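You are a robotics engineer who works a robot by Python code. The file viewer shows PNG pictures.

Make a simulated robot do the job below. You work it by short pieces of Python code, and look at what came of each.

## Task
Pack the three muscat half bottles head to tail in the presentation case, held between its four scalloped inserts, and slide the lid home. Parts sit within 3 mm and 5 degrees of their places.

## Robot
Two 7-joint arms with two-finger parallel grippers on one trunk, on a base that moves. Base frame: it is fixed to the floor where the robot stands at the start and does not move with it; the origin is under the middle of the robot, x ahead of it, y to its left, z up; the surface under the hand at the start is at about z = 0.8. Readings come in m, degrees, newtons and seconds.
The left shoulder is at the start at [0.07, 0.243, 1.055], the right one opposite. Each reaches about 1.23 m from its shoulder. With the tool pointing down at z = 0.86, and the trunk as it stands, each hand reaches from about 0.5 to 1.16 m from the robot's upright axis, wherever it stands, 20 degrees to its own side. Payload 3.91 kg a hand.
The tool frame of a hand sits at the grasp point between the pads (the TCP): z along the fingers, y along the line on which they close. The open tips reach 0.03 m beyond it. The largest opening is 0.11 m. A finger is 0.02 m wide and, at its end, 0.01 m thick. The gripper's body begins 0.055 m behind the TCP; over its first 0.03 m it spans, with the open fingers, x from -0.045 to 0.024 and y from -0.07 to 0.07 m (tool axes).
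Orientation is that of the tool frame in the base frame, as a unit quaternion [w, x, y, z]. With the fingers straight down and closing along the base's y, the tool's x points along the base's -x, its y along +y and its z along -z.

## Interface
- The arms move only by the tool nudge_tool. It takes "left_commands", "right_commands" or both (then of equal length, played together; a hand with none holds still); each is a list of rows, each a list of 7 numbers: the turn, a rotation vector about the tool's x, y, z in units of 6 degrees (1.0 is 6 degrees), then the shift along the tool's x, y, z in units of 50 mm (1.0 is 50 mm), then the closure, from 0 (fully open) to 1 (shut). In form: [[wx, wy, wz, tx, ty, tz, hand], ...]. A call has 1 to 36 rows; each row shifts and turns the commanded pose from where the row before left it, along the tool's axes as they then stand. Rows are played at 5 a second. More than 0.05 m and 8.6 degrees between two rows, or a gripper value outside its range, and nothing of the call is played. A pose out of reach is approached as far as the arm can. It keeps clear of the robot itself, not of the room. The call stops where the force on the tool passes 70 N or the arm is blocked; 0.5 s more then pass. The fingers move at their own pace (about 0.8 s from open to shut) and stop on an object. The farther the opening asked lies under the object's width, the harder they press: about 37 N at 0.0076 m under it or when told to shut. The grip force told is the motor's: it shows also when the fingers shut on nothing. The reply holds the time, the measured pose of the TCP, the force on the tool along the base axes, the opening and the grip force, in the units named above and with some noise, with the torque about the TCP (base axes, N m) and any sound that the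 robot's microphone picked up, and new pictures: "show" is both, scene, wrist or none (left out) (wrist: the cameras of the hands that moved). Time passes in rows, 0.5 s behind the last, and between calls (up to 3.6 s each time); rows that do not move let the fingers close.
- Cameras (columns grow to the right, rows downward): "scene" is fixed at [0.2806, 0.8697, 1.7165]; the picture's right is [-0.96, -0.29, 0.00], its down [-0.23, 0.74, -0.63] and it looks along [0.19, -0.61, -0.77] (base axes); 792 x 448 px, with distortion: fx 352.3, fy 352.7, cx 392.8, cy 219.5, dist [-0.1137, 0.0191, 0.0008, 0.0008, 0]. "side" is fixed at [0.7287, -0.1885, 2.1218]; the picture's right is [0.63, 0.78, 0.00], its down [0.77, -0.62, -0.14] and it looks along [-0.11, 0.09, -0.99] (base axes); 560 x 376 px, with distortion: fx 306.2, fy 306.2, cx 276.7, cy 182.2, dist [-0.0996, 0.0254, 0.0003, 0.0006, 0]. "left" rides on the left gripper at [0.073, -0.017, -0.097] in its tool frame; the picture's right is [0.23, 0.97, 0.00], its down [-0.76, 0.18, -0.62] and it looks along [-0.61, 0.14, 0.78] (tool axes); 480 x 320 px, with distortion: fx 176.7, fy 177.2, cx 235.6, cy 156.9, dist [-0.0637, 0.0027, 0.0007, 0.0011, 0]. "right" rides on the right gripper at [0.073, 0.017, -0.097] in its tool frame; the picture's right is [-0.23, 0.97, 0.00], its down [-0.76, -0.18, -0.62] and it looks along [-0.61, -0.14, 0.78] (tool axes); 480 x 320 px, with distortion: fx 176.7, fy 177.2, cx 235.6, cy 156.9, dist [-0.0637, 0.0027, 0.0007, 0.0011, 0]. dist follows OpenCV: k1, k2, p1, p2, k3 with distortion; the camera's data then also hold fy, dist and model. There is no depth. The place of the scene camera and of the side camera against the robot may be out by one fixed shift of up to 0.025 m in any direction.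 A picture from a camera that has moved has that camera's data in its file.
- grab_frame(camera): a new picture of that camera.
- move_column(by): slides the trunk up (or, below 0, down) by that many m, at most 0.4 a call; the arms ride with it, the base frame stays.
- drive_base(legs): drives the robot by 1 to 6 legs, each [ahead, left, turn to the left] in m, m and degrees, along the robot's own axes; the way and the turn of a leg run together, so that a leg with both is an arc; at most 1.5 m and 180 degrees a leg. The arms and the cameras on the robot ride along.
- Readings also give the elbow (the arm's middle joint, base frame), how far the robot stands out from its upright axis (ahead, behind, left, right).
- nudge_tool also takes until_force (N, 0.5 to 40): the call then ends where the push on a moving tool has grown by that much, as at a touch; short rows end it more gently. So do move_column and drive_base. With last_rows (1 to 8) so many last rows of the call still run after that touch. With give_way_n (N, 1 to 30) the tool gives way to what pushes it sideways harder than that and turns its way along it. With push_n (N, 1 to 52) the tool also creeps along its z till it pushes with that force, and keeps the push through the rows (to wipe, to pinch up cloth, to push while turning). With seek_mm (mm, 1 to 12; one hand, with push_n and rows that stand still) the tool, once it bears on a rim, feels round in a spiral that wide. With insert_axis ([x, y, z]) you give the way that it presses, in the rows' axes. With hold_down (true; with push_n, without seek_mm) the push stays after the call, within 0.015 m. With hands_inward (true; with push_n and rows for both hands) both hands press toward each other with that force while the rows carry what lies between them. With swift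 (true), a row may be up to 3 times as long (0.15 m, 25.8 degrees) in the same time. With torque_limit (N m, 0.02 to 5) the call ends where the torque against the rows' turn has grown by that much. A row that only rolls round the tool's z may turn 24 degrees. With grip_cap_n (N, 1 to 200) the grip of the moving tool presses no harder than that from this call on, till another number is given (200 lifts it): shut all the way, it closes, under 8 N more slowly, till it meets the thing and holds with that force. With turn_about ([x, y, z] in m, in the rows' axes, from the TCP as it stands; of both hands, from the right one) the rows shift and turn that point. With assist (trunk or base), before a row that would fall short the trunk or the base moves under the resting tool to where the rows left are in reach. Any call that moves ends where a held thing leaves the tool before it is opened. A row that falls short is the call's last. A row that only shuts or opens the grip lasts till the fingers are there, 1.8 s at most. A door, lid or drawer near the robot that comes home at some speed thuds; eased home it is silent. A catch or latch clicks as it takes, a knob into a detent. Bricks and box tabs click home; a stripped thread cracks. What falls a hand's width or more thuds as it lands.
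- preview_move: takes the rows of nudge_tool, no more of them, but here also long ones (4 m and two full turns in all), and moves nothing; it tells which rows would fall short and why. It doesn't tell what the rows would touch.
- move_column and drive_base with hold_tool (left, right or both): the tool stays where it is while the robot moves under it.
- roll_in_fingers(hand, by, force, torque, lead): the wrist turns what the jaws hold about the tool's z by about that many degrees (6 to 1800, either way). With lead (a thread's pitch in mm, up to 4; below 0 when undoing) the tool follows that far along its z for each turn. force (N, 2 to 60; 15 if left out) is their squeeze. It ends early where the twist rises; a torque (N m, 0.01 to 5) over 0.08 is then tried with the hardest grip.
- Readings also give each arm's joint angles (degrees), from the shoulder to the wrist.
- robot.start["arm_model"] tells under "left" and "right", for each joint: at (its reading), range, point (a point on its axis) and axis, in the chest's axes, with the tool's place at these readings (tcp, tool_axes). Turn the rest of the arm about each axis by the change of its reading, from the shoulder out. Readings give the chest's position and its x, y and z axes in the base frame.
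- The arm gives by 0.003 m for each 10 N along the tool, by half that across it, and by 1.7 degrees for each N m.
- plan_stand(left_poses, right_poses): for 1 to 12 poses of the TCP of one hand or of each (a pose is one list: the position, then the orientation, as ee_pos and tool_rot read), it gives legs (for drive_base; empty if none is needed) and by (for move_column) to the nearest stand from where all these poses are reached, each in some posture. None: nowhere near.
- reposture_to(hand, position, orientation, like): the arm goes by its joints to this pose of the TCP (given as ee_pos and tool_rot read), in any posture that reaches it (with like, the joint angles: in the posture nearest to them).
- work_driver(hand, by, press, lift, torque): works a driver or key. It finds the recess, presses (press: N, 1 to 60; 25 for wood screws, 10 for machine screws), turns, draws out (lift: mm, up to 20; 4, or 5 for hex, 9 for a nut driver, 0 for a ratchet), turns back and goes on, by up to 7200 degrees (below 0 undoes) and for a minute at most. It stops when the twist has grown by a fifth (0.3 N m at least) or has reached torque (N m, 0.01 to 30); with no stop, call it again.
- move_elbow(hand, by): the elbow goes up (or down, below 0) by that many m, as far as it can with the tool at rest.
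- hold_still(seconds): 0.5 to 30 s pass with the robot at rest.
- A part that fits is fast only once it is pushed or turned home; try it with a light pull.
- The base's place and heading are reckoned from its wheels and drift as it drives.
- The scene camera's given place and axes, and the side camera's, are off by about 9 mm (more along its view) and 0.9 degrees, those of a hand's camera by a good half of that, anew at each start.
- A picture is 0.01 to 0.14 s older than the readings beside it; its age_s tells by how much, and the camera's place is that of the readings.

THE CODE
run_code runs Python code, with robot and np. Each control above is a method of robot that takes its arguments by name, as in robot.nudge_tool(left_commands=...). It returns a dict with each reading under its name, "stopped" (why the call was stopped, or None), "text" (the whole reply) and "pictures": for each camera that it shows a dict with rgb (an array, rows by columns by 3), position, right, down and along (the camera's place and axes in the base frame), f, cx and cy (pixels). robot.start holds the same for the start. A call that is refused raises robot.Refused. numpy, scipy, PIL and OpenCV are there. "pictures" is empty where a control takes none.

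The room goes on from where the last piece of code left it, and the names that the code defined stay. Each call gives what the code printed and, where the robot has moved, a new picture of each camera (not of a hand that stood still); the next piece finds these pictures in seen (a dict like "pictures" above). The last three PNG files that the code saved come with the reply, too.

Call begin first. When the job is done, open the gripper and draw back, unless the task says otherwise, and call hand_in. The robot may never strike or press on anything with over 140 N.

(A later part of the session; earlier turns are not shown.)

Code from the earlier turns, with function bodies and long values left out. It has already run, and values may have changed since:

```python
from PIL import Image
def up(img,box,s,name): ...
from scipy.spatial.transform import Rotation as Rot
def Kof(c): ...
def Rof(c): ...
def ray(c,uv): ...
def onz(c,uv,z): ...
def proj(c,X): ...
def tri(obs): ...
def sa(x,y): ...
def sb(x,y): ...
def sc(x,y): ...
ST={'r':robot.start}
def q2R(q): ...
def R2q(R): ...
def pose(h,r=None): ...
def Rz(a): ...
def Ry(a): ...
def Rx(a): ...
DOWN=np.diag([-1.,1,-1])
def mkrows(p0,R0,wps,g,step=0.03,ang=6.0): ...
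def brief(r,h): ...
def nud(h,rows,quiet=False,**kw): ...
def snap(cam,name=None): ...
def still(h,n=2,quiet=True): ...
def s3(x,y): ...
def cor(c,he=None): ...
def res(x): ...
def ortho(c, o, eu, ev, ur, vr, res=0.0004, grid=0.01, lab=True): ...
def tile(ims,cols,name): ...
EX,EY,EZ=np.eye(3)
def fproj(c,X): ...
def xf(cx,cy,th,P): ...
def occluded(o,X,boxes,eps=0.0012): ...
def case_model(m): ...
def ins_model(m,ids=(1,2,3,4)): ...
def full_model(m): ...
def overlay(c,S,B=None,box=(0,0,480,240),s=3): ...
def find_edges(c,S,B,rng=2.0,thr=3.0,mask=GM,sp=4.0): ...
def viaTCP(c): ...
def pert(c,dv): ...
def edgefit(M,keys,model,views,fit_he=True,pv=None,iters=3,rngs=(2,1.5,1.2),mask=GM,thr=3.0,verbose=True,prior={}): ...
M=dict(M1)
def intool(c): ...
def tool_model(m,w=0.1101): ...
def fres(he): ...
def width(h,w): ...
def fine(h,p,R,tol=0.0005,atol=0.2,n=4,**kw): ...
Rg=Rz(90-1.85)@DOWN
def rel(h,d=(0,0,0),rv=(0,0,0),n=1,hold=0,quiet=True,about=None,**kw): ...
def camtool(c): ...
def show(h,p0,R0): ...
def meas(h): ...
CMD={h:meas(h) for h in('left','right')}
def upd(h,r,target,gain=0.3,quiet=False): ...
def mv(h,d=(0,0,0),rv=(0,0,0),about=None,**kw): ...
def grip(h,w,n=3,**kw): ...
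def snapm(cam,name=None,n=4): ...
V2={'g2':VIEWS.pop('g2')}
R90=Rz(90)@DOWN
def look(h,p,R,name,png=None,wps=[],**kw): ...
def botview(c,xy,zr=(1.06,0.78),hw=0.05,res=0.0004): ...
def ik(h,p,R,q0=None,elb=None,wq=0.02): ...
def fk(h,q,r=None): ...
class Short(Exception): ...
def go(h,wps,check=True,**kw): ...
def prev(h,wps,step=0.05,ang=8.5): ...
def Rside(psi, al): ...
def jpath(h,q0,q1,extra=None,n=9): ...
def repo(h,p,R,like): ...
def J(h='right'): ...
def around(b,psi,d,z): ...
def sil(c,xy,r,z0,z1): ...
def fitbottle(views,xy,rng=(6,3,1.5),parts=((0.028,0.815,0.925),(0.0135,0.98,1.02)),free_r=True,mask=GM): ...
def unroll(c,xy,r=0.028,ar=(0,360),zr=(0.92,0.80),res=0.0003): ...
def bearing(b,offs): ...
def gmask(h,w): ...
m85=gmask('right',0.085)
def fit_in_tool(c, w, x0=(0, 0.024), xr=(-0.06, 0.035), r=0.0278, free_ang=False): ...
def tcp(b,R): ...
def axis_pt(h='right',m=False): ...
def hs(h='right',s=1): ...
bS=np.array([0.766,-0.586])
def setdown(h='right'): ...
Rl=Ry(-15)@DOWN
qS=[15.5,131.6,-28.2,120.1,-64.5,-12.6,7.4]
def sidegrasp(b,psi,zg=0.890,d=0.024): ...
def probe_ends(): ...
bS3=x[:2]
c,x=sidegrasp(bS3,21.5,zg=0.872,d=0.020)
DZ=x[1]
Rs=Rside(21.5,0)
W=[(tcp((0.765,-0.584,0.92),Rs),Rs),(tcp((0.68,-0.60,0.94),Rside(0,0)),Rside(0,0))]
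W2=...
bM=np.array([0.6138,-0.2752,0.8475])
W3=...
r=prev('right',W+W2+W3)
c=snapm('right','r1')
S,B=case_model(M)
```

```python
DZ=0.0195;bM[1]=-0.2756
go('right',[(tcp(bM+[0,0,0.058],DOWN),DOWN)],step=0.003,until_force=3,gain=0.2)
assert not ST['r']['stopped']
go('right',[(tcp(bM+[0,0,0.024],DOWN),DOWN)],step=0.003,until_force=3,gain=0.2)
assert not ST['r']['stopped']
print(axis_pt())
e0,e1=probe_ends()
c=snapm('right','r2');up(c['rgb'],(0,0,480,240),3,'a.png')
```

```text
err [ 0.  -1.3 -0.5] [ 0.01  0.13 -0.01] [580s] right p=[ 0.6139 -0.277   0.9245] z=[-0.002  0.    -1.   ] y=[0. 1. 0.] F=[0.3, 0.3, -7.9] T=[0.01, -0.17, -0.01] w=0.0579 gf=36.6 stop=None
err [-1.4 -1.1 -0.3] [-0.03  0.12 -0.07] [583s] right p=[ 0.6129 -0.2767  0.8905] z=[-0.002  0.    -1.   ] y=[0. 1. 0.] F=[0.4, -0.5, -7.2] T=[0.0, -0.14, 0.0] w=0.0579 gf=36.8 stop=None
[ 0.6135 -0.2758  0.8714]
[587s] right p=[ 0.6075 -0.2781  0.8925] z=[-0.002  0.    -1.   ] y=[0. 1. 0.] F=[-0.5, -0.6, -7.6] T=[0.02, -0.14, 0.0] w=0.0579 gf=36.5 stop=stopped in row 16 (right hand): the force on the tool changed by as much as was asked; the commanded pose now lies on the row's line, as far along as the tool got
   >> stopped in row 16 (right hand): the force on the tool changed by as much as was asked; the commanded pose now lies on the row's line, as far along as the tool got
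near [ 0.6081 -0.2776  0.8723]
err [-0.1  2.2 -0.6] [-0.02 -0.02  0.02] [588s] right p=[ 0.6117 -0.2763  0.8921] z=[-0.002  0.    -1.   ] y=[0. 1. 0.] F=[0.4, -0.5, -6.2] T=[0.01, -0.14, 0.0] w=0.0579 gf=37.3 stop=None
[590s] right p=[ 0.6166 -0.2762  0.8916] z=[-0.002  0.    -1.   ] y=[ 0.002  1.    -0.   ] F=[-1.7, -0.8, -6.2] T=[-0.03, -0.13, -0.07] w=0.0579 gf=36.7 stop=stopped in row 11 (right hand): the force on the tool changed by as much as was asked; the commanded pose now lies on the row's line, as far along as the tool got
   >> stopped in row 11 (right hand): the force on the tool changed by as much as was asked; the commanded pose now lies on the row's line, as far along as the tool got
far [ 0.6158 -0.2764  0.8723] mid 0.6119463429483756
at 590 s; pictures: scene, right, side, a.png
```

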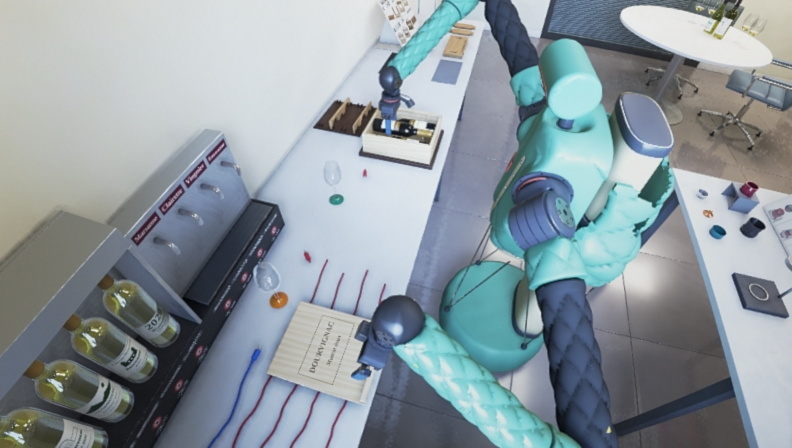

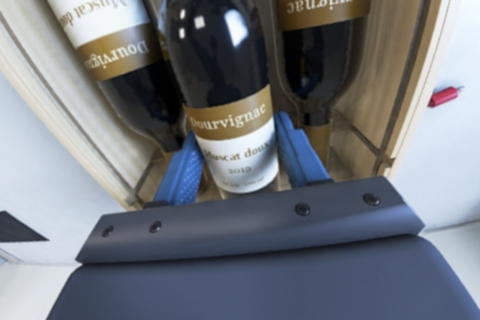

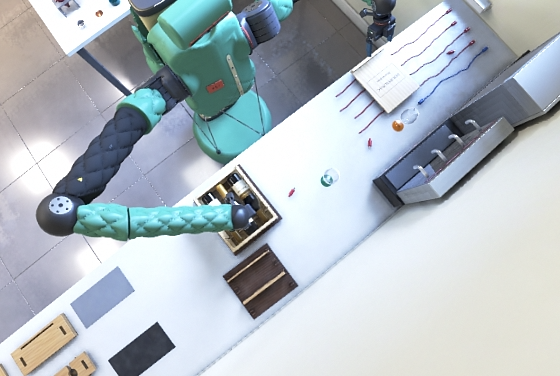

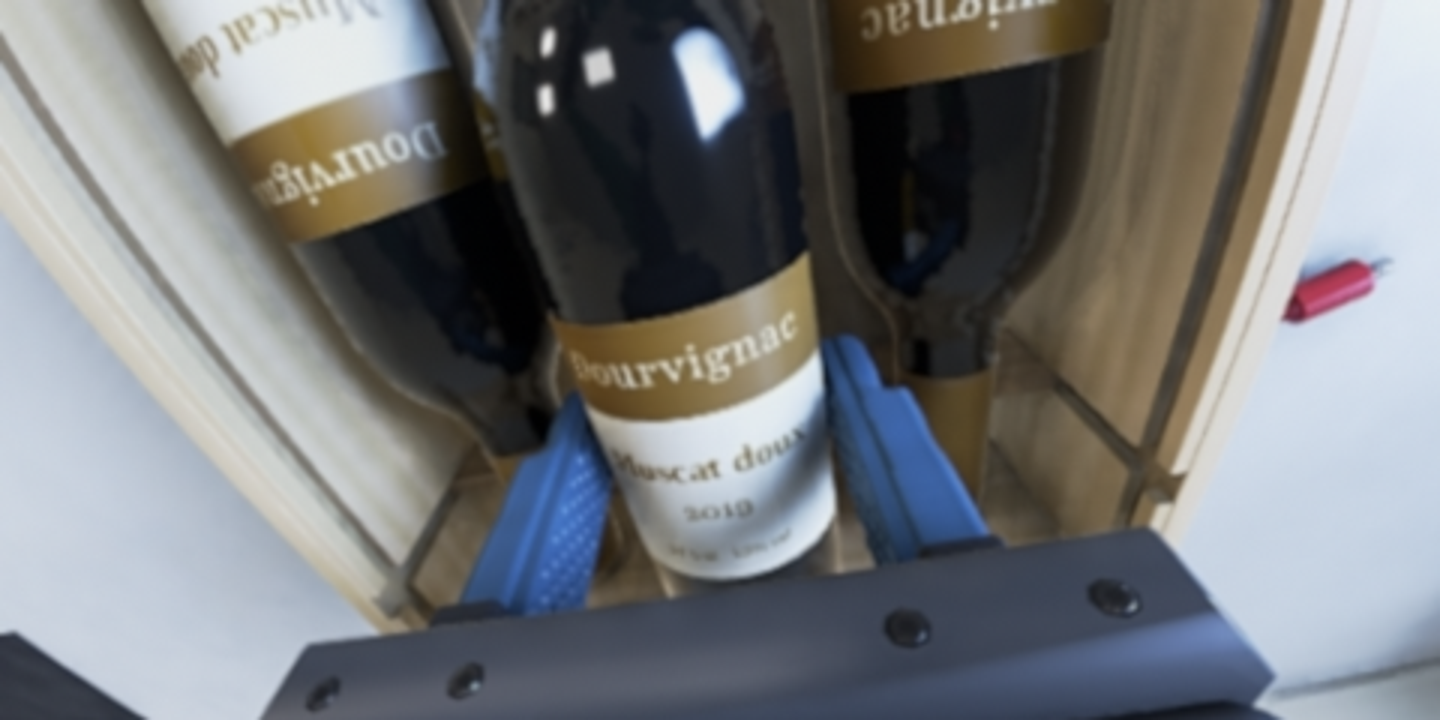

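```python
bM[0]=0.612
go('right',[(tcp(bM+[0,0,0.018],DOWN),DOWN)],step=0.002,gain=0.3)
go('right',[(tcp(bM+[0,0,0.008],DOWN),DOWN)],step=0.001,until_force=3,gain=0.25)
if not ST['r']['stopped']:
    go('right',[(tcp(bM+[0,0,-0.005],DOWN),DOWN)],step=0.0006,until_force=3,gain=0.2,hold=0)
print(axis_pt()-bM);F,T=hs()
for i in range(8):
    if F[2]>-2.0 or abs(F[1])>4:break
    mv('right',(0,0,-0.0006),step=0.0003,gain=0,hold=0,quiet=True);F,T=hs(s=0.6)
print(axis_pt(m=True)-bM)
```

```text
err [ 0.1  0.4 -0.4] [ 0.03  0.07 -0.01] [592s] right p=[ 0.6117 -0.2752  0.8851] z=[-0.002  0.    -1.   ] y=[0. 1. 0.] F=[0.2, -0.3, -6.8] T=[0.02, -0.15, 0.0] w=0.0579 gf=36.4 stop=None
err [-0.5  0.5 -1.4] [-0.06  0.09 -0.03] [594s] right p=[ 0.6114 -0.275   0.8735] z=[-0.002  0.    -1.   ] y=[0. 1. 0.] F=[-0.2, -0.3, -7.2] T=[-0.01, -0.14, -0.01] w=0.0579 gf=36.5 stop=None
[598s] right p=[ 0.6118 -0.2759  0.8674] z=[-0.002  0.002 -1.   ] y=[0.002 1.    0.002] F=[-0.3, 1.9, -6.4] T=[0.02, -0.17, 0.03] w=0.0579 gf=36.5 stop=stopped in row 15 (right hand): the force on the tool changed by as much as was asked; the commanded pose now lies on the row's line, as far along as the tool got
   >> stopped in row 15 (right hand): the force on the tool changed by as much as was asked; the commanded pose now lies on the row's line, as far along as the tool got
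[ 0.0004 -0.0002  0.0005]
[599s] right p=[ 0.6112 -0.2755  0.8679] z=[-0.002  0.    -1.   ] y=[0. 1. 0.] F=[0.1, 0.0, -6.3] T=[0.03, -0.18, -0.06] w=0.0579 gf=36.5 stop=None
[601s] right p=[ 0.6112 -0.2755  0.8679] z=[-0.002  0.    -1.   ] y=[0. 1. 0.] F=[-0.3, 0.4, -7.2] T=[0.0, -0.17, 0.01] w=0.0579 gf=36.4 stop=None
[602s] right p=[ 0.6108 -0.2754  0.8678] z=[-0.002  0.    -1.   ] y=[0. 1. 0.] F=[0.2, 0.0, -3.3] T=[-0.03, -0.18, -0.03] w=0.0579 gf=36.2 stop=None
[604s] right p=[ 0.6111 -0.2755  0.8677] z=[-0.002  0.002 -1.   ] y=[0.002 1.    0.002] F=[-1.4, 1.0, 0.6] T=[0.04, -0.07, -0.05] w=0.0579 gf=36.7 stop=None
[-0.0006  0.      0.0001]
at 604 s; pictures: scene, right, side
```

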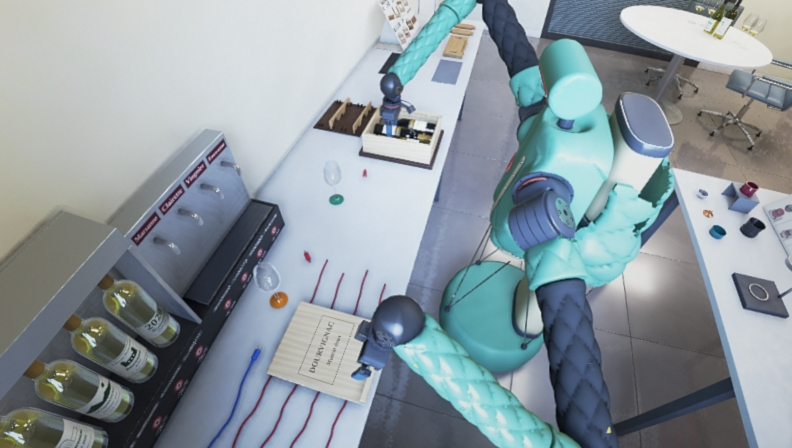

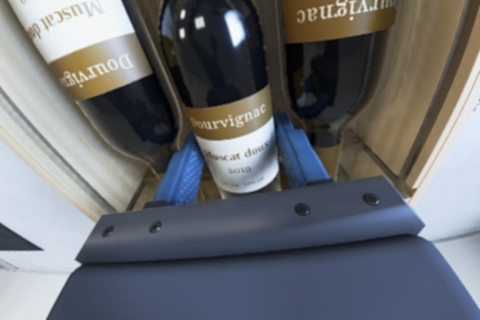

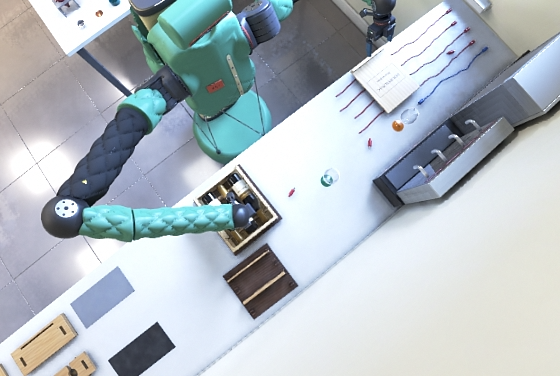

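```python
grip('right',0.062,n=4);hs()
mv('right',(0,0,0.04),step=0.003,until_force=4,gain=0.2)
assert not ST['r']['stopped']
mv('right',(0,0,0.09),step=0.015)
grip('right',0.11)
c=look('right',(0.575,-0.29,1.04),R90,'k7','a.png');J()
c=look('right',(0.56,-0.26,1.04),Rz(-90)@DOWN,'k8',wps=[((0.57,-0.28,1.04),DOWN)]);J()
tile([ortho(V2[v],(0,0,0.8475),EX,EY,(0.42,0.71),(-0.16,-0.39),0.0004) for v in('k7','k8')],2,'b.png')
```

```text
err [-0.6  0.5  2.1] [-0.09  0.13  0.01] [606s] right p=[ 0.6116 -0.2752  0.8679] z=[-0.004  0.    -1.   ] y=[ 0.002  1.    -0.   ] F=[0.6, -0.5, -0.7] T=[-0.02, 0.01, 0.02] w=0.0618 gf=0.1 stop=None
[607s] right p=[ 0.6116 -0.2753  0.8679] z=[-0.004  0.    -1.   ] y=[ 0.002  1.    -0.   ] F=[-0.1, -0.2, -0.3] T=[-0.04, -0.01, 0.03] w=0.0618 gf=0.1 stop=None
err [-1.   0.1  1.5] [-0.06  0.12  0.03] [610s] right p=[ 0.6107 -0.2751  0.9073] z=[-0.004  0.    -1.   ] y=[ 0.002  1.    -0.   ] F=[0.5, -0.1, 0.5] T=[-0.01, 0.01, 0.03] w=0.0618 gf=0.1 stop=None
err [-0.4 -0.5 -0.4] [-0.07  0.12  0.01] [612s] right p=[ 0.611  -0.2769  0.9953] z=[-0.004  0.    -1.   ] y=[ 0.002  1.    -0.   ] F=[-0.5, 0.0, 0.3] T=[0.01, 0.01, -0.01] w=0.0618 gf=0.0 stop=None
err [-0.3  0.   0.1] [-0.03 -0.32  0.03] [613s] right p=[ 0.6111 -0.2768  0.9963] z=[ 0.002 -0.    -1.   ] y=[0.002 1.    0.   ] F=[-0.6, -0.2, 0.0] T=[-0.01, -0.03, -0.03] w=0.1101 gf=0.1 stop=None
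err [-0.6 -0.3  1.1] [ 0.14 -0.32  0.14] [617s] right p=[ 0.5737 -0.2901  1.0409] z=[ 0.007  0.001 -1.   ] y=[-1.    -0.003 -0.007] F=[-0.2, -0.8, 0.6] T=[-0.01, 0.01, 0.01] w=0.1101 gf=0.0 stop=None
[-34.0, 122.3, 46.8, 127.1, 115.5, -79.9, -33.7] [0.2647, -0.6845, 1.2999]
err [0.7 1.6 1.6] [-0.42  0.11 -0.16] [624s] right p=[ 0.5604 -0.2584  1.0419] z=[-0.001 -0.007 -1.   ] y=[ 1.    -0.003 -0.001] F=[0.0, 0.7, 0.2] T=[-0.02, -0.01, 0.01] w=0.1101 gf=0.0 stop=None
[-21.2, 135.7, 30.1, 128.9, 125.0, -66.0, 142.2] [0.2454, -0.608, 1.4174]
at 624 s; pictures: scene, right, side, a.png, b.png
```

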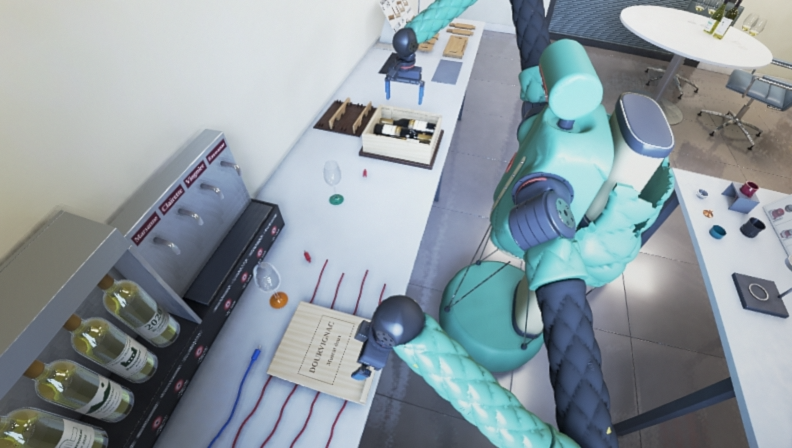

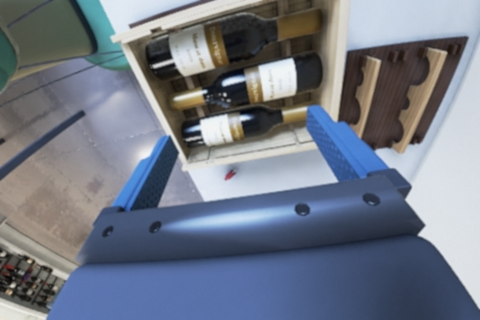

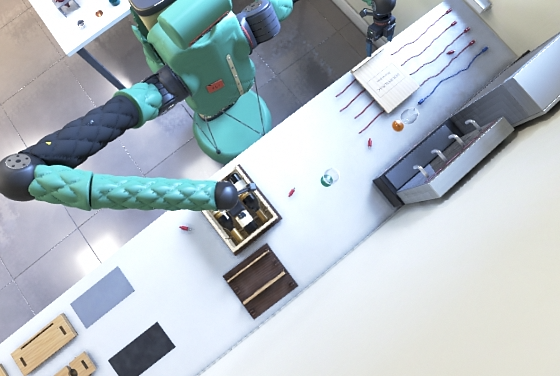

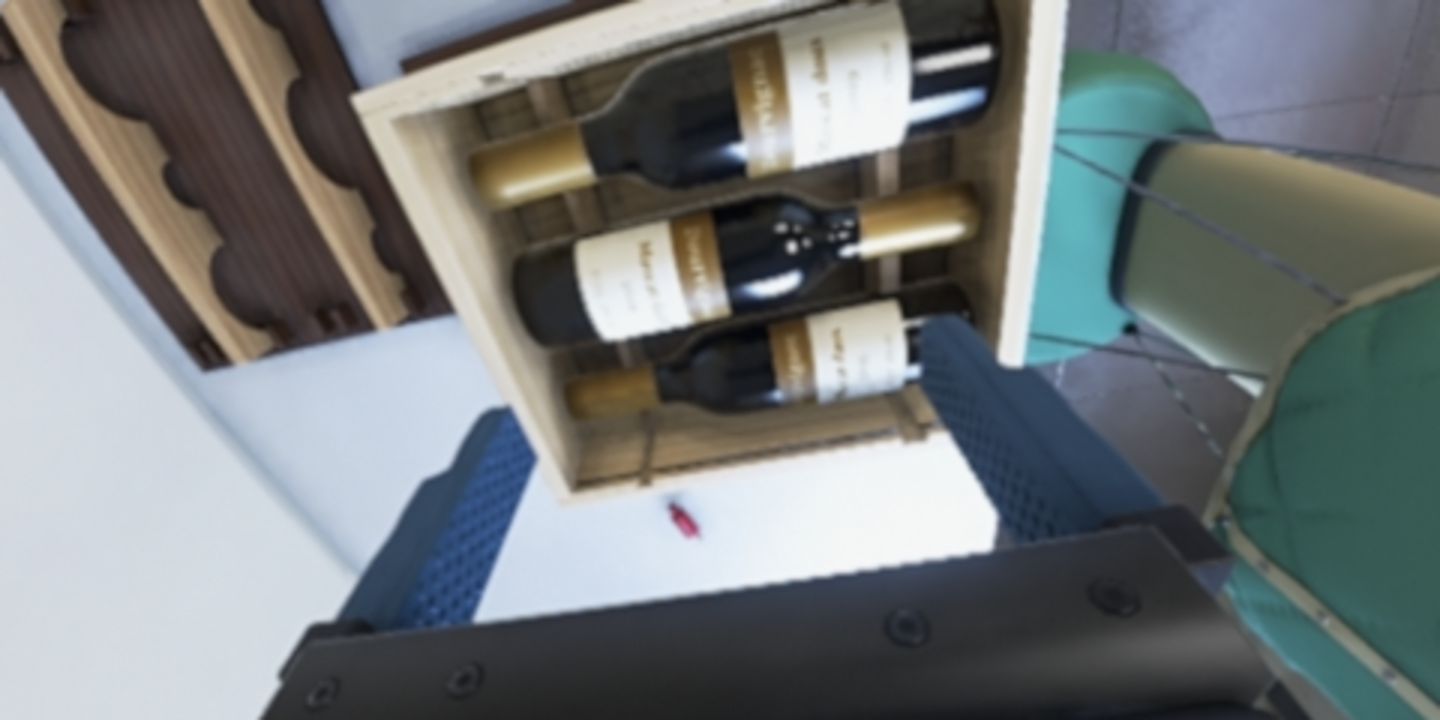

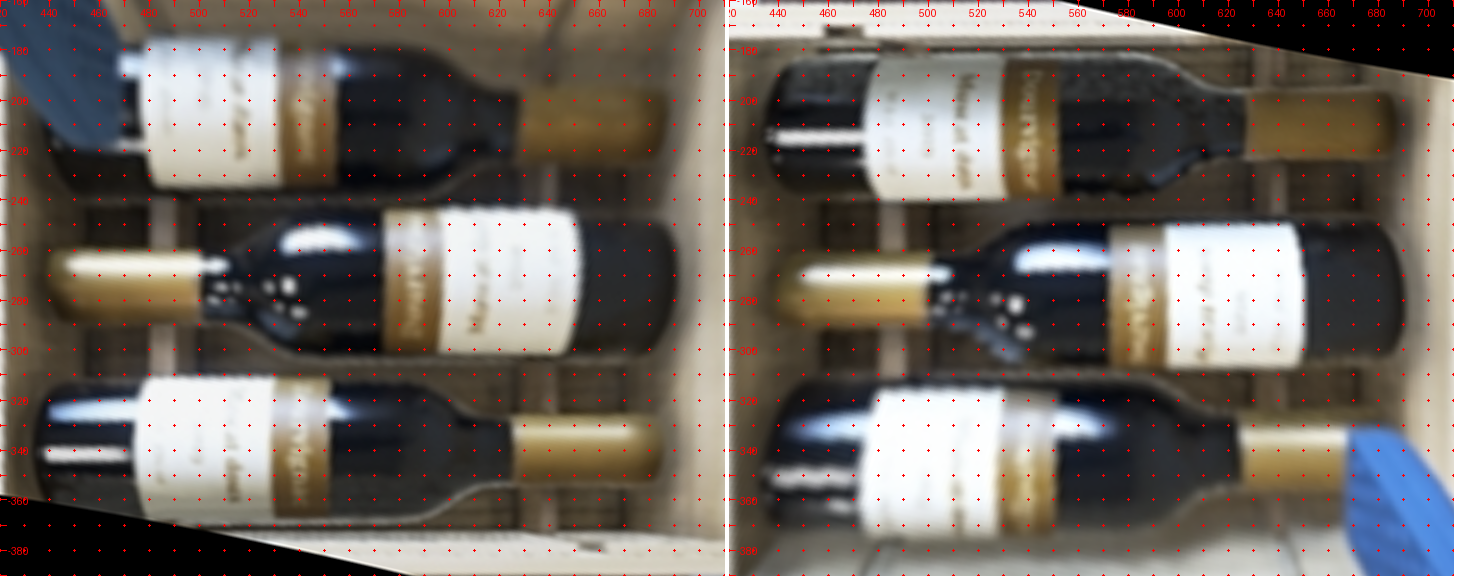

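```python
def fit_ins(c,i,w):
    m,_,_=edgefit(M,[f'x{i}',f'y{i}',f'th{i}'],lambda m:ins_model(m,(i,)),{'c':c},fit_he=False,rngs=(4,2,1.5),mask=gmask('right',w),prior={f'y{i}':0.003,f'th{i}':0.005},verbose=True);return m
grip('right',0.034)
pg=xf(M['x3']+0.0008,M['y3'],M['th3'],(0,-0.026,0.8555))
go('right',[((0.65,-0.32,1.04),DOWN),(pg+[0,0,0.12],Rg),(pg+[0,0,0.06],Rg)]);J()
go('right',[(pg+[0,0,0.04],Rg)],step=0.01)
go('right',[(pg+[0,0,0.025],Rg)],step=0.005)
c=snapm('right','g3');m=fit_ins(c,3,0.034);S,B=ins_model(m,(1,3));overlay(c,S,B).save('a.png');print(M['x3'],M['y3'])
```

```text
err [-1.1  0.7 -0. ] [-0.38 -0.13 -0.14] [625s] right p=[ 0.5594 -0.2595  1.0406] z=[ 0.001 -0.01  -1.   ] y=[ 1.    -0.003  0.001] F=[0.2, 0.1, -0.7] T=[0.01, 0.02, -0.03] w=0.0342 gf=0.1 stop=None
err [ 0.8 -1.2  0.8] [-0.04 -0.18  0.01] [632s] right p=[ 0.8848 -0.4118  0.9169] z=[ 0.003 -0.    -1.   ] y=[-1.     0.031 -0.003] F=[-0.3, -0.3, -0.8] T=[0.01, 0.03, -0.02] w=0.0342 gf=0.1 stop=None
[-60.6, 134.7, 49.0, 83.6, 112.8, -74.0, -60.4] [0.4285, -0.6074, 1.2315]
err [0.3 0.  2.3] [-0.01 -0.19  0.06] [633s] right p=[ 0.8831 -0.4103  0.8979] z=[ 0.003 -0.    -1.   ] y=[-1.     0.031 -0.003] F=[-0.1, -0.8, -0.5] T=[0.04, 0.03, 0.0] w=0.0342 gf=0.2 stop=None
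err [0.2 0.6 1.3] [-0.05 -0.24  0.06] [635s] right p=[ 0.8842 -0.4097  0.8824] z=[ 0.004 -0.001 -1.   ] y=[-1.     0.031 -0.004] F=[0.6, -0.1, -0.5] T=[-0.01, 0.02, -0.03] w=0.0342 gf=0.0 stop=None
rms {'c': (84, 0.6)} med 0.181
{'x3': 884.67, 'y3': -385.83, 'th3': -1.56}
0.8839501053002942 -0.3842186001901523
at 635 s; pictures: scene, right, side, a.png
```

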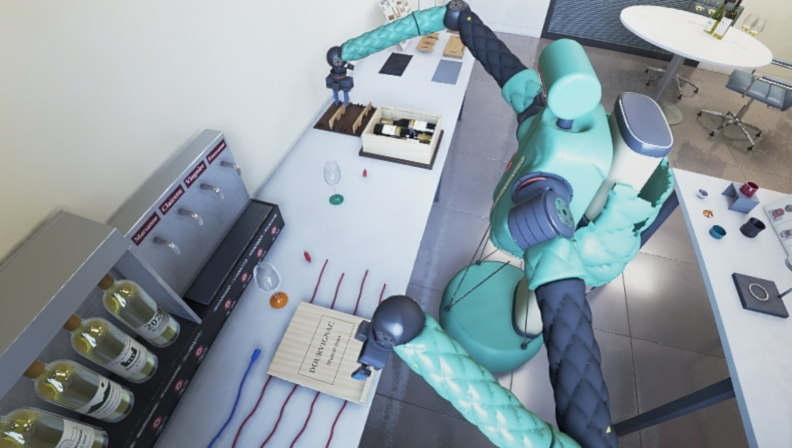

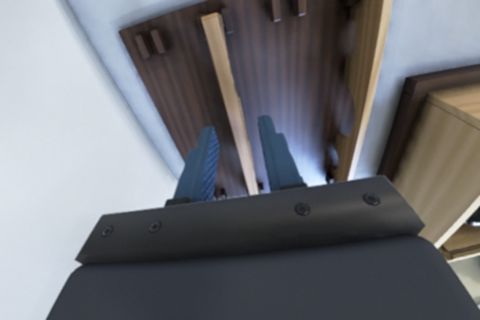

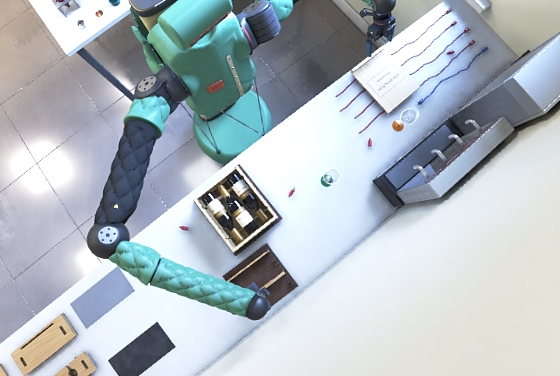

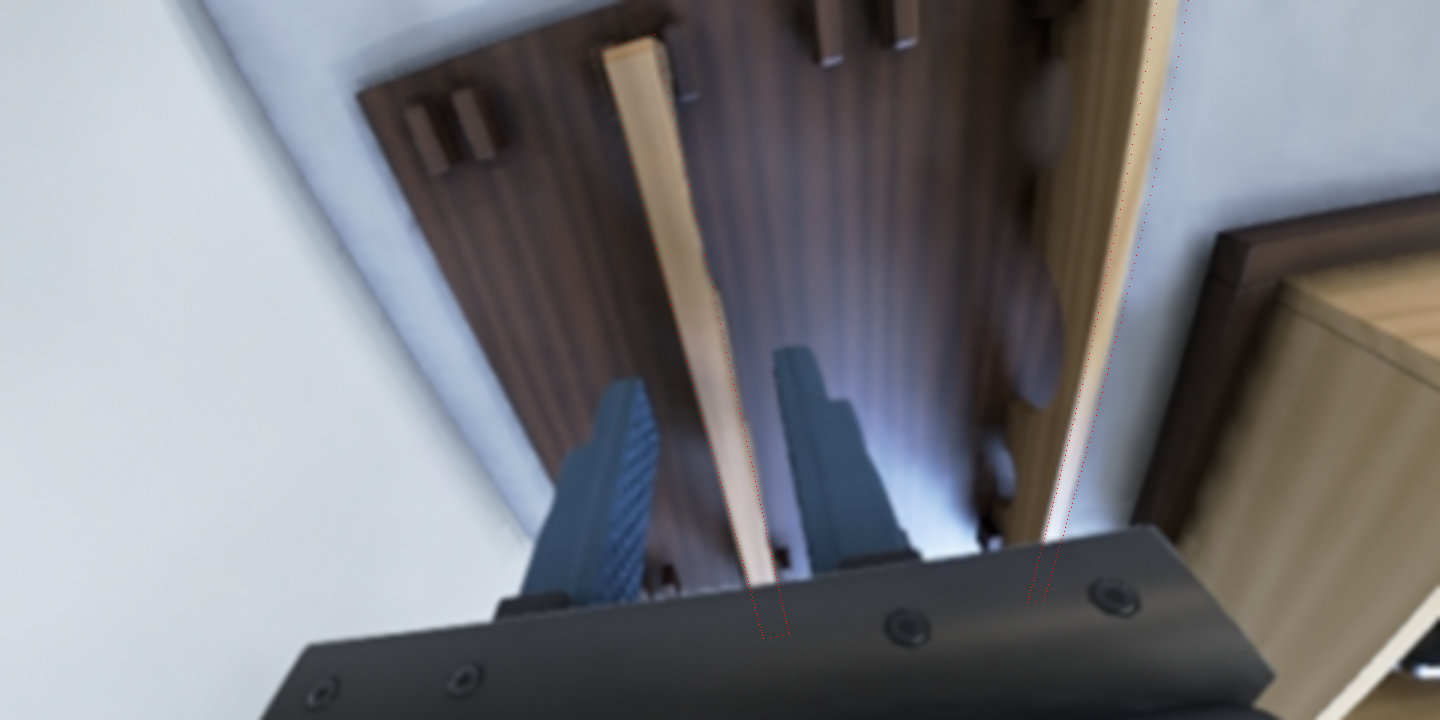

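```python
pg[0]+=0.0001;pg[1]-=0.0005
go('right',[(pg,Rg)],step=0.004,until_force=4);assert not ST['r']['stopped']
grip('right',0.014); grip('right',0.0)
mv('right',(0,0,0.02),step=0.004,until_force=8);assert not ST['r']['stopped']
mv('right',(0,0,0.10),step=0.02)
pa=np.array([0.4862,-0.2752-0.0265,0.956])
go('right',[((0.83,-0.40,0.995),R90),(pa+[0,0,0.04],R90)],step=0.025)
go('right',[(pa+[0,0,0.02],R90)],step=0.01);go('right',[(pa+[0,0,0.01],R90)],step=0.01);go('right',[(pa,R90)],step=0.005,until_force=4)
def hoverpics(name,xr):
    c=snapm('right',name,6);S,B=case_model(M);overlay(c,S,B).save('a.png')
    ct=intool(c)
    ortho(ct,(0,0,0.012),EY,EX,(-0.03,0.03),(0.095,0.0),0.00012).save('b.png')
    ortho(c,(0,0,0.8975),EX,EY,xr,(-0.33,-0.40),0.00012).save('c.png');print(CMD['right'][0],cor(c)['position'])
hoverpics('a3',(0.42,0.58))
```

```text
err [-0.5  0.3  1.6] [-0.02 -0.18  0.06] [636s] right p=[ 0.8833 -0.4104  0.8575] z=[ 0.003 -0.    -1.   ] y=[-1.     0.031 -0.003] F=[-0.4, -0.4, -0.2] T=[0.03, 0.0, 0.04] w=0.0342 gf=0.0 stop=None
err [-0.8  0.5  0.9] [-0.05 -0.1   0.04] [637s] right p=[ 0.8829 -0.41    0.8573] z=[ 0.003 -0.    -1.   ] y=[-1.     0.031 -0.003] F=[-0.7, 0.0, 0.8] T=[0.03, -0.02, 0.03] w=0.0142 gf=0.0 stop=None
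err [-0.4  0.1  0.7] [-0.11 -0.03  0.04] [639s] right p=[ 0.8832 -0.4105  0.8571] z=[ 0.001 -0.001 -1.   ] y=[-1.     0.031 -0.001] F=[0.3, -1.1, 0.0] T=[-0.04, 0.01, -0.03] w=0.0091 gf=36.7 stop=None
err [0.4 0.3 0.9] [-0.14 -0.04  0.03] [640s] right p=[ 0.8838 -0.4094  0.8777] z=[ 0.001 -0.001 -1.   ] y=[-1.     0.031 -0.001] F=[1.0, -0.2, -0.6] T=[-0.02, 0.0, 0.02] w=0.0091 gf=37.3 stop=None
err [-0.7  1.3  0.2] [-0.09 -0.02  0.04] [642s] right p=[ 0.8821 -0.4097  0.9772] z=[ 0.001 -0.001 -1.   ] y=[-1.     0.031 -0.001] F=[0.8, -0.2, -0.9] T=[0.01, -0.01, -0.02] w=0.0091 gf=36.6 stop=None
err [ 0.6 -0.3  0.4] [ 0.08 -0.08 -0.06] [646s] right p=[ 0.4859 -0.3013  0.9965] z=[ 0.001  0.001 -1.   ] y=[-1.     0.    -0.001] F=[-0.2, -0.3, -0.4] T=[0.0, -0.02, -0.02] w=0.0091 gf=37.8 stop=None
err [-0.5 -1.2  1. ] [ 0.01 -0.11 -0.08] [647s] right p=[ 0.485  -0.3029  0.9772] z=[ 0.003  0.    -1.   ] y=[-1.     0.    -0.003] F=[-0.1, -0.5, -0.1] T=[0.0, 0.01, -0.03] w=0.0091 gf=36.7 stop=None
err [0.  1.1 0.1] [ 0.03 -0.11 -0.06] [648s] right p=[ 0.4856 -0.3     0.9667] z=[ 0.003  0.    -1.   ] y=[-1.     0.    -0.003] F=[-0.1, 0.1, -0.2] T=[-0.03, 0.02, -0.02] w=0.0091 gf=36.7 stop=None
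err [-0.8  0.6  1.1] [-0.03  0.01  0.41] [649s] right p=[ 0.4848 -0.3012  0.9578] z=[ 0. -0. -1.] y=[-1.    -0.007  0.   ] F=[0.4, 0.5, -0.5] T=[-0.02, 0.0, 0.0] w=0.0091 gf=37.3 stop=None
[ 0.486  -0.3015  0.9563] [ 0.4714 -0.3728  1.0509]
at 649 s; pictures: scene, right, side, a.png, b.png, c.png
```

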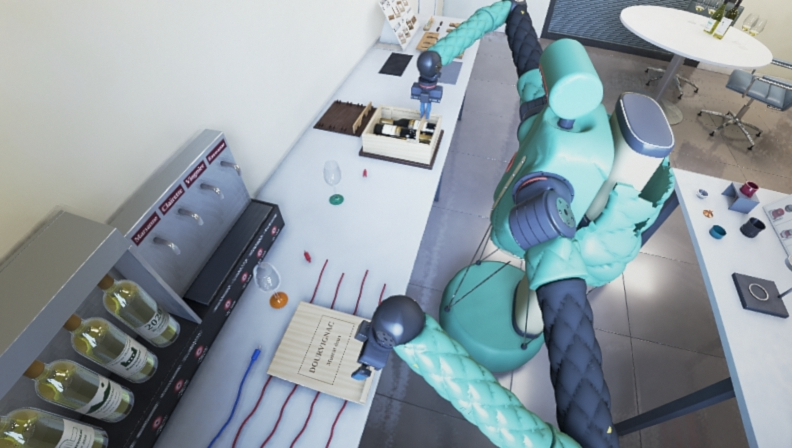

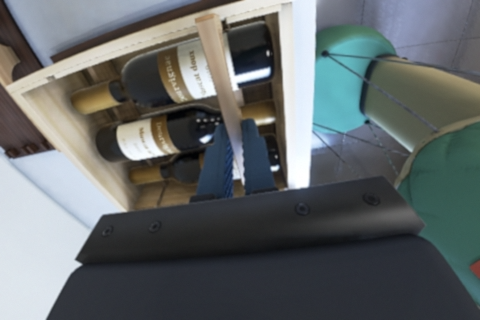

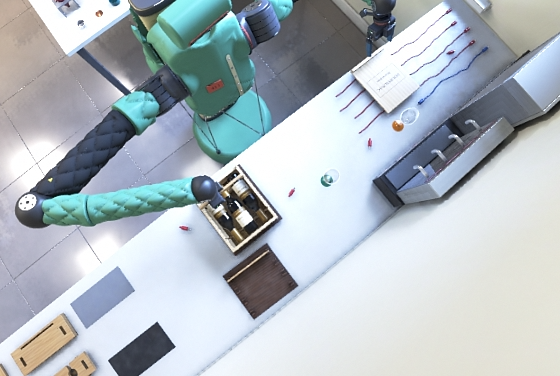

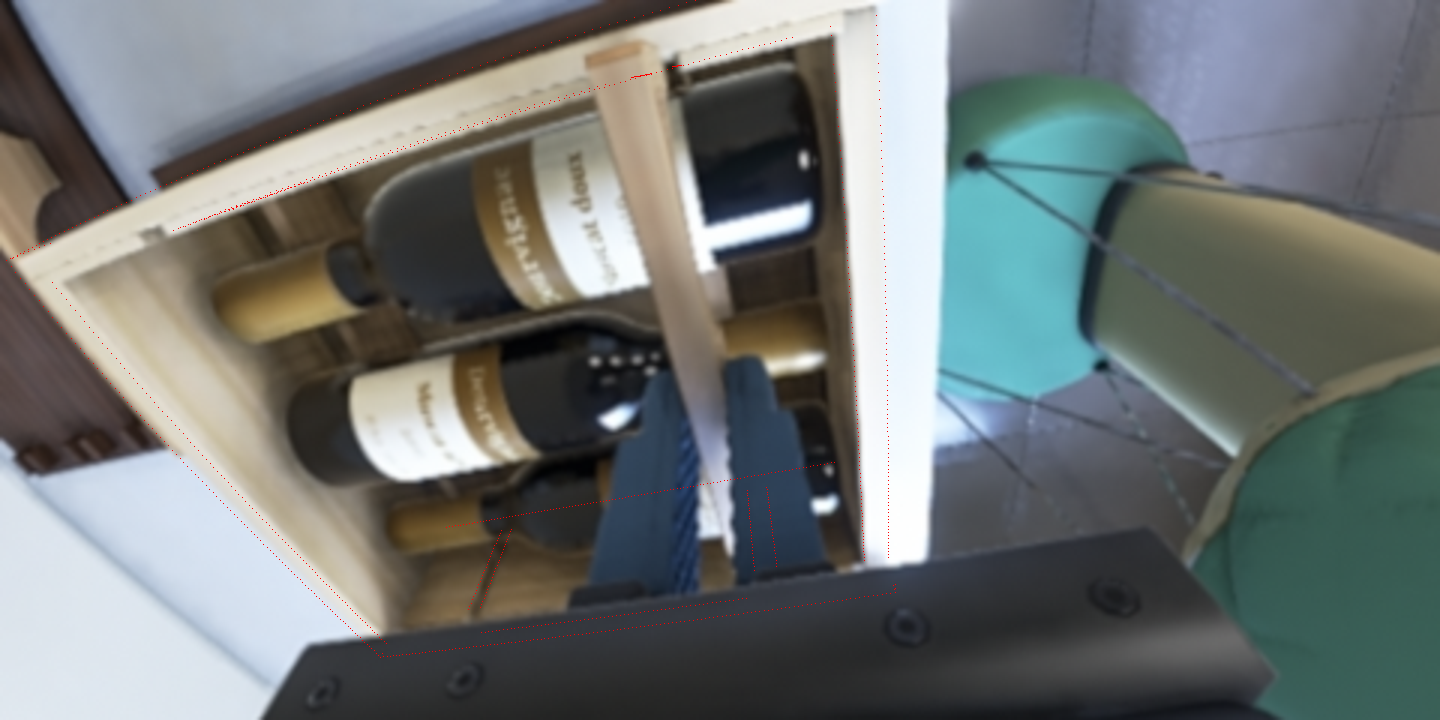

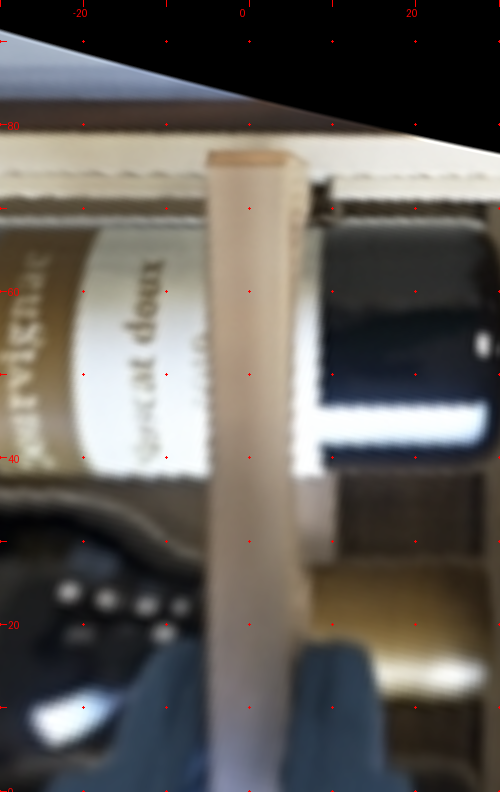

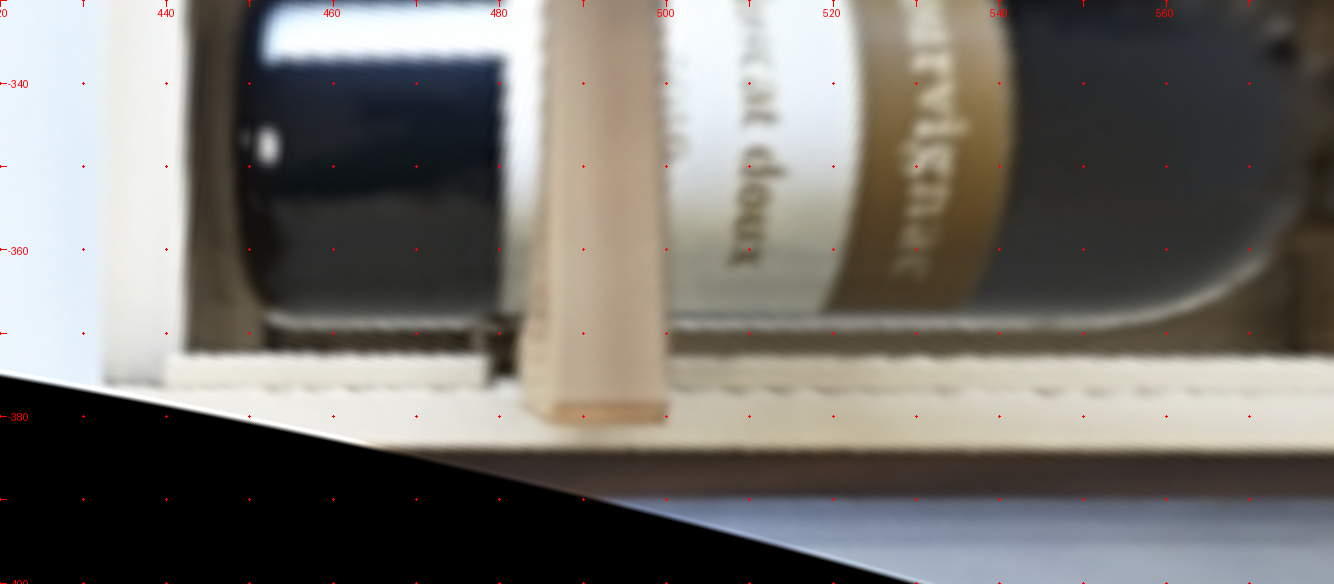

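```python
mv('right',(-0.0007,0.0024,0),rv=(0,0,-0.3),step=0.002,gain=0.0)
mv('right',(0,0,-0.005),step=0.002,gain=0.0,until_force=3)
hoverpics('a3b',(0.42,0.58));print(Rot.from_matrix(CMD['right'][1]@R90.T).as_rotvec(degrees=True))
```

```text
err [-0.3 -0.5  0.4] [-0.17  0.12  0.07] [649s] right p=[ 0.4844 -0.2998  0.957 ] z=[-0.001 -0.004 -1.   ] y=[-1.     0.003  0.001] F=[0.4, 0.1, -0.1] T=[-0.02, -0.01, 0.02] w=0.0091 gf=37.4 stop=None
err [ 0.  -0.2  1.4] [-0.13  0.16  0.05] [650s] right p=[ 0.4839 -0.2999  0.953 ] z=[-0.003 -0.003 -1.   ] y=[-1.     0.003  0.003] F=[-0.6, -0.1, 0.5] T=[0.0, -0.02, 0.03] w=0.0091 gf=36.9 stop=None
[ 0.4853 -0.2991  0.9513] [ 0.4703 -0.3703  1.0459]
[-0.0083  0.0038 -0.1782]
at 651 s; pictures: scene, right, side, a.png, b.png, c.png
```

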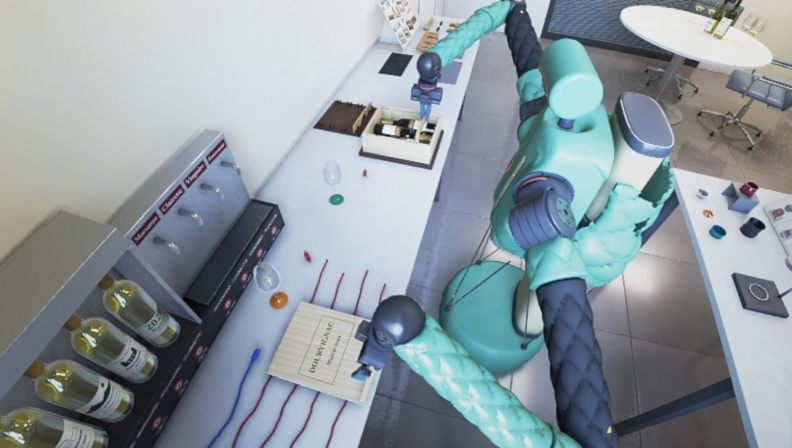

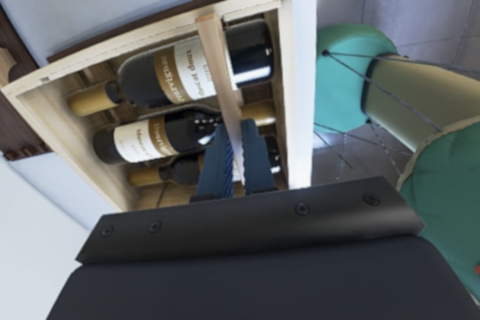

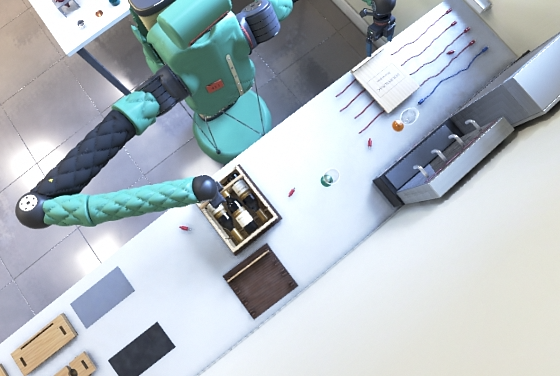

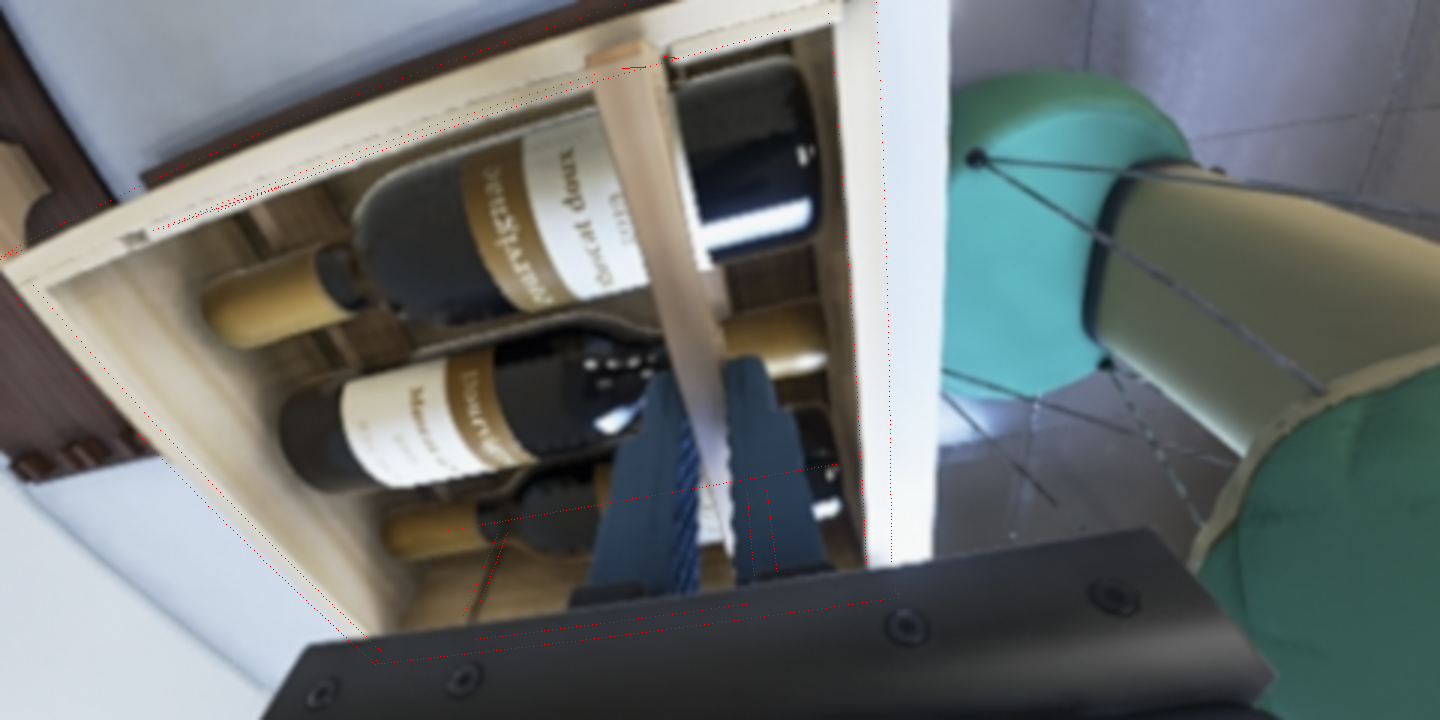

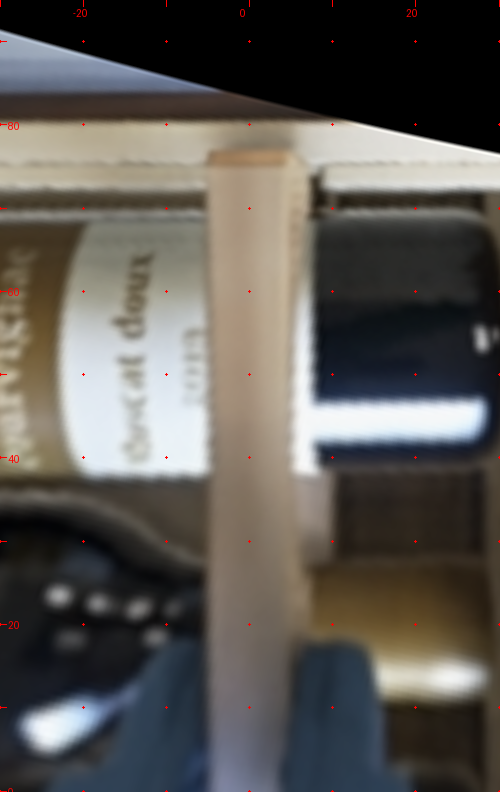

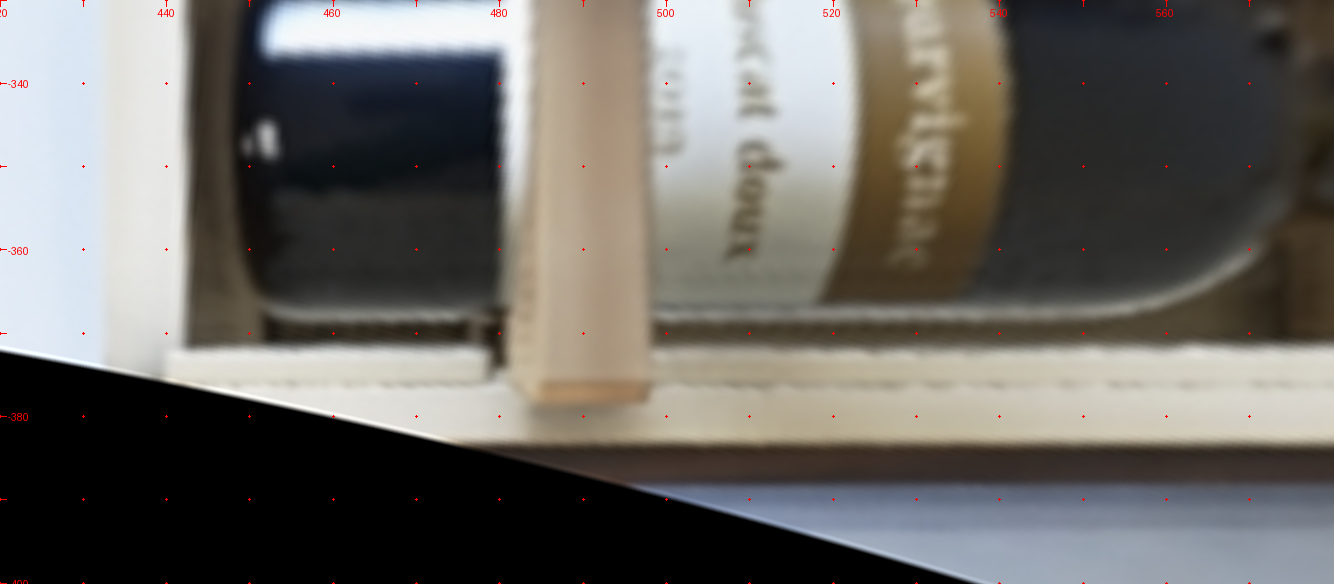

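```python
mv('right',(0.0001,0.0008,0),step=0.002,gain=0.0)
mv('right',(0,0,-0.014),step=0.001,until_force=3,gain=0.0)
if not ST['r']['stopped']: mv('right',(0,0,-0.016),step=0.002,until_force=3,gain=0.0)
c=snapm('right',None,4);up(c['rgb'],(120,0,360,160),5,'a.png');print(CMD['right'][0])
```

```text
err [-0.2 -0.9  0.4] [-0.18  0.09 -0.  ] [651s] right p=[ 0.4852 -0.2991  0.9522] z=[-0.001 -0.004 -1.   ] y=[-1.     0.003  0.001] F=[0.8, -0.9, 0.3] T=[-0.02, -0.01, -0.01] w=0.0091 gf=37.0 stop=None
[653s] right p=[ 0.4847 -0.2984  0.947 ] z=[-0.003 -0.006 -1.   ] y=[-1.     0.     0.003] F=[0.4, -1.6, -1.3] T=[-0.19, -0.01, 0.03] w=0.0091 gf=36.9 stop=stopped in row 8 (right hand): the force on the tool changed by as much as was asked; the commanded pose now lies on the row's line, as far along as the tool got
   >> stopped in row 8 (right hand): the force on the tool changed by as much as was asked; the commanded pose now lies on the row's line, as far along as the tool got
[ 0.485  -0.2986  0.9467]
at 653 s; pictures: scene, right, side, a.png
```

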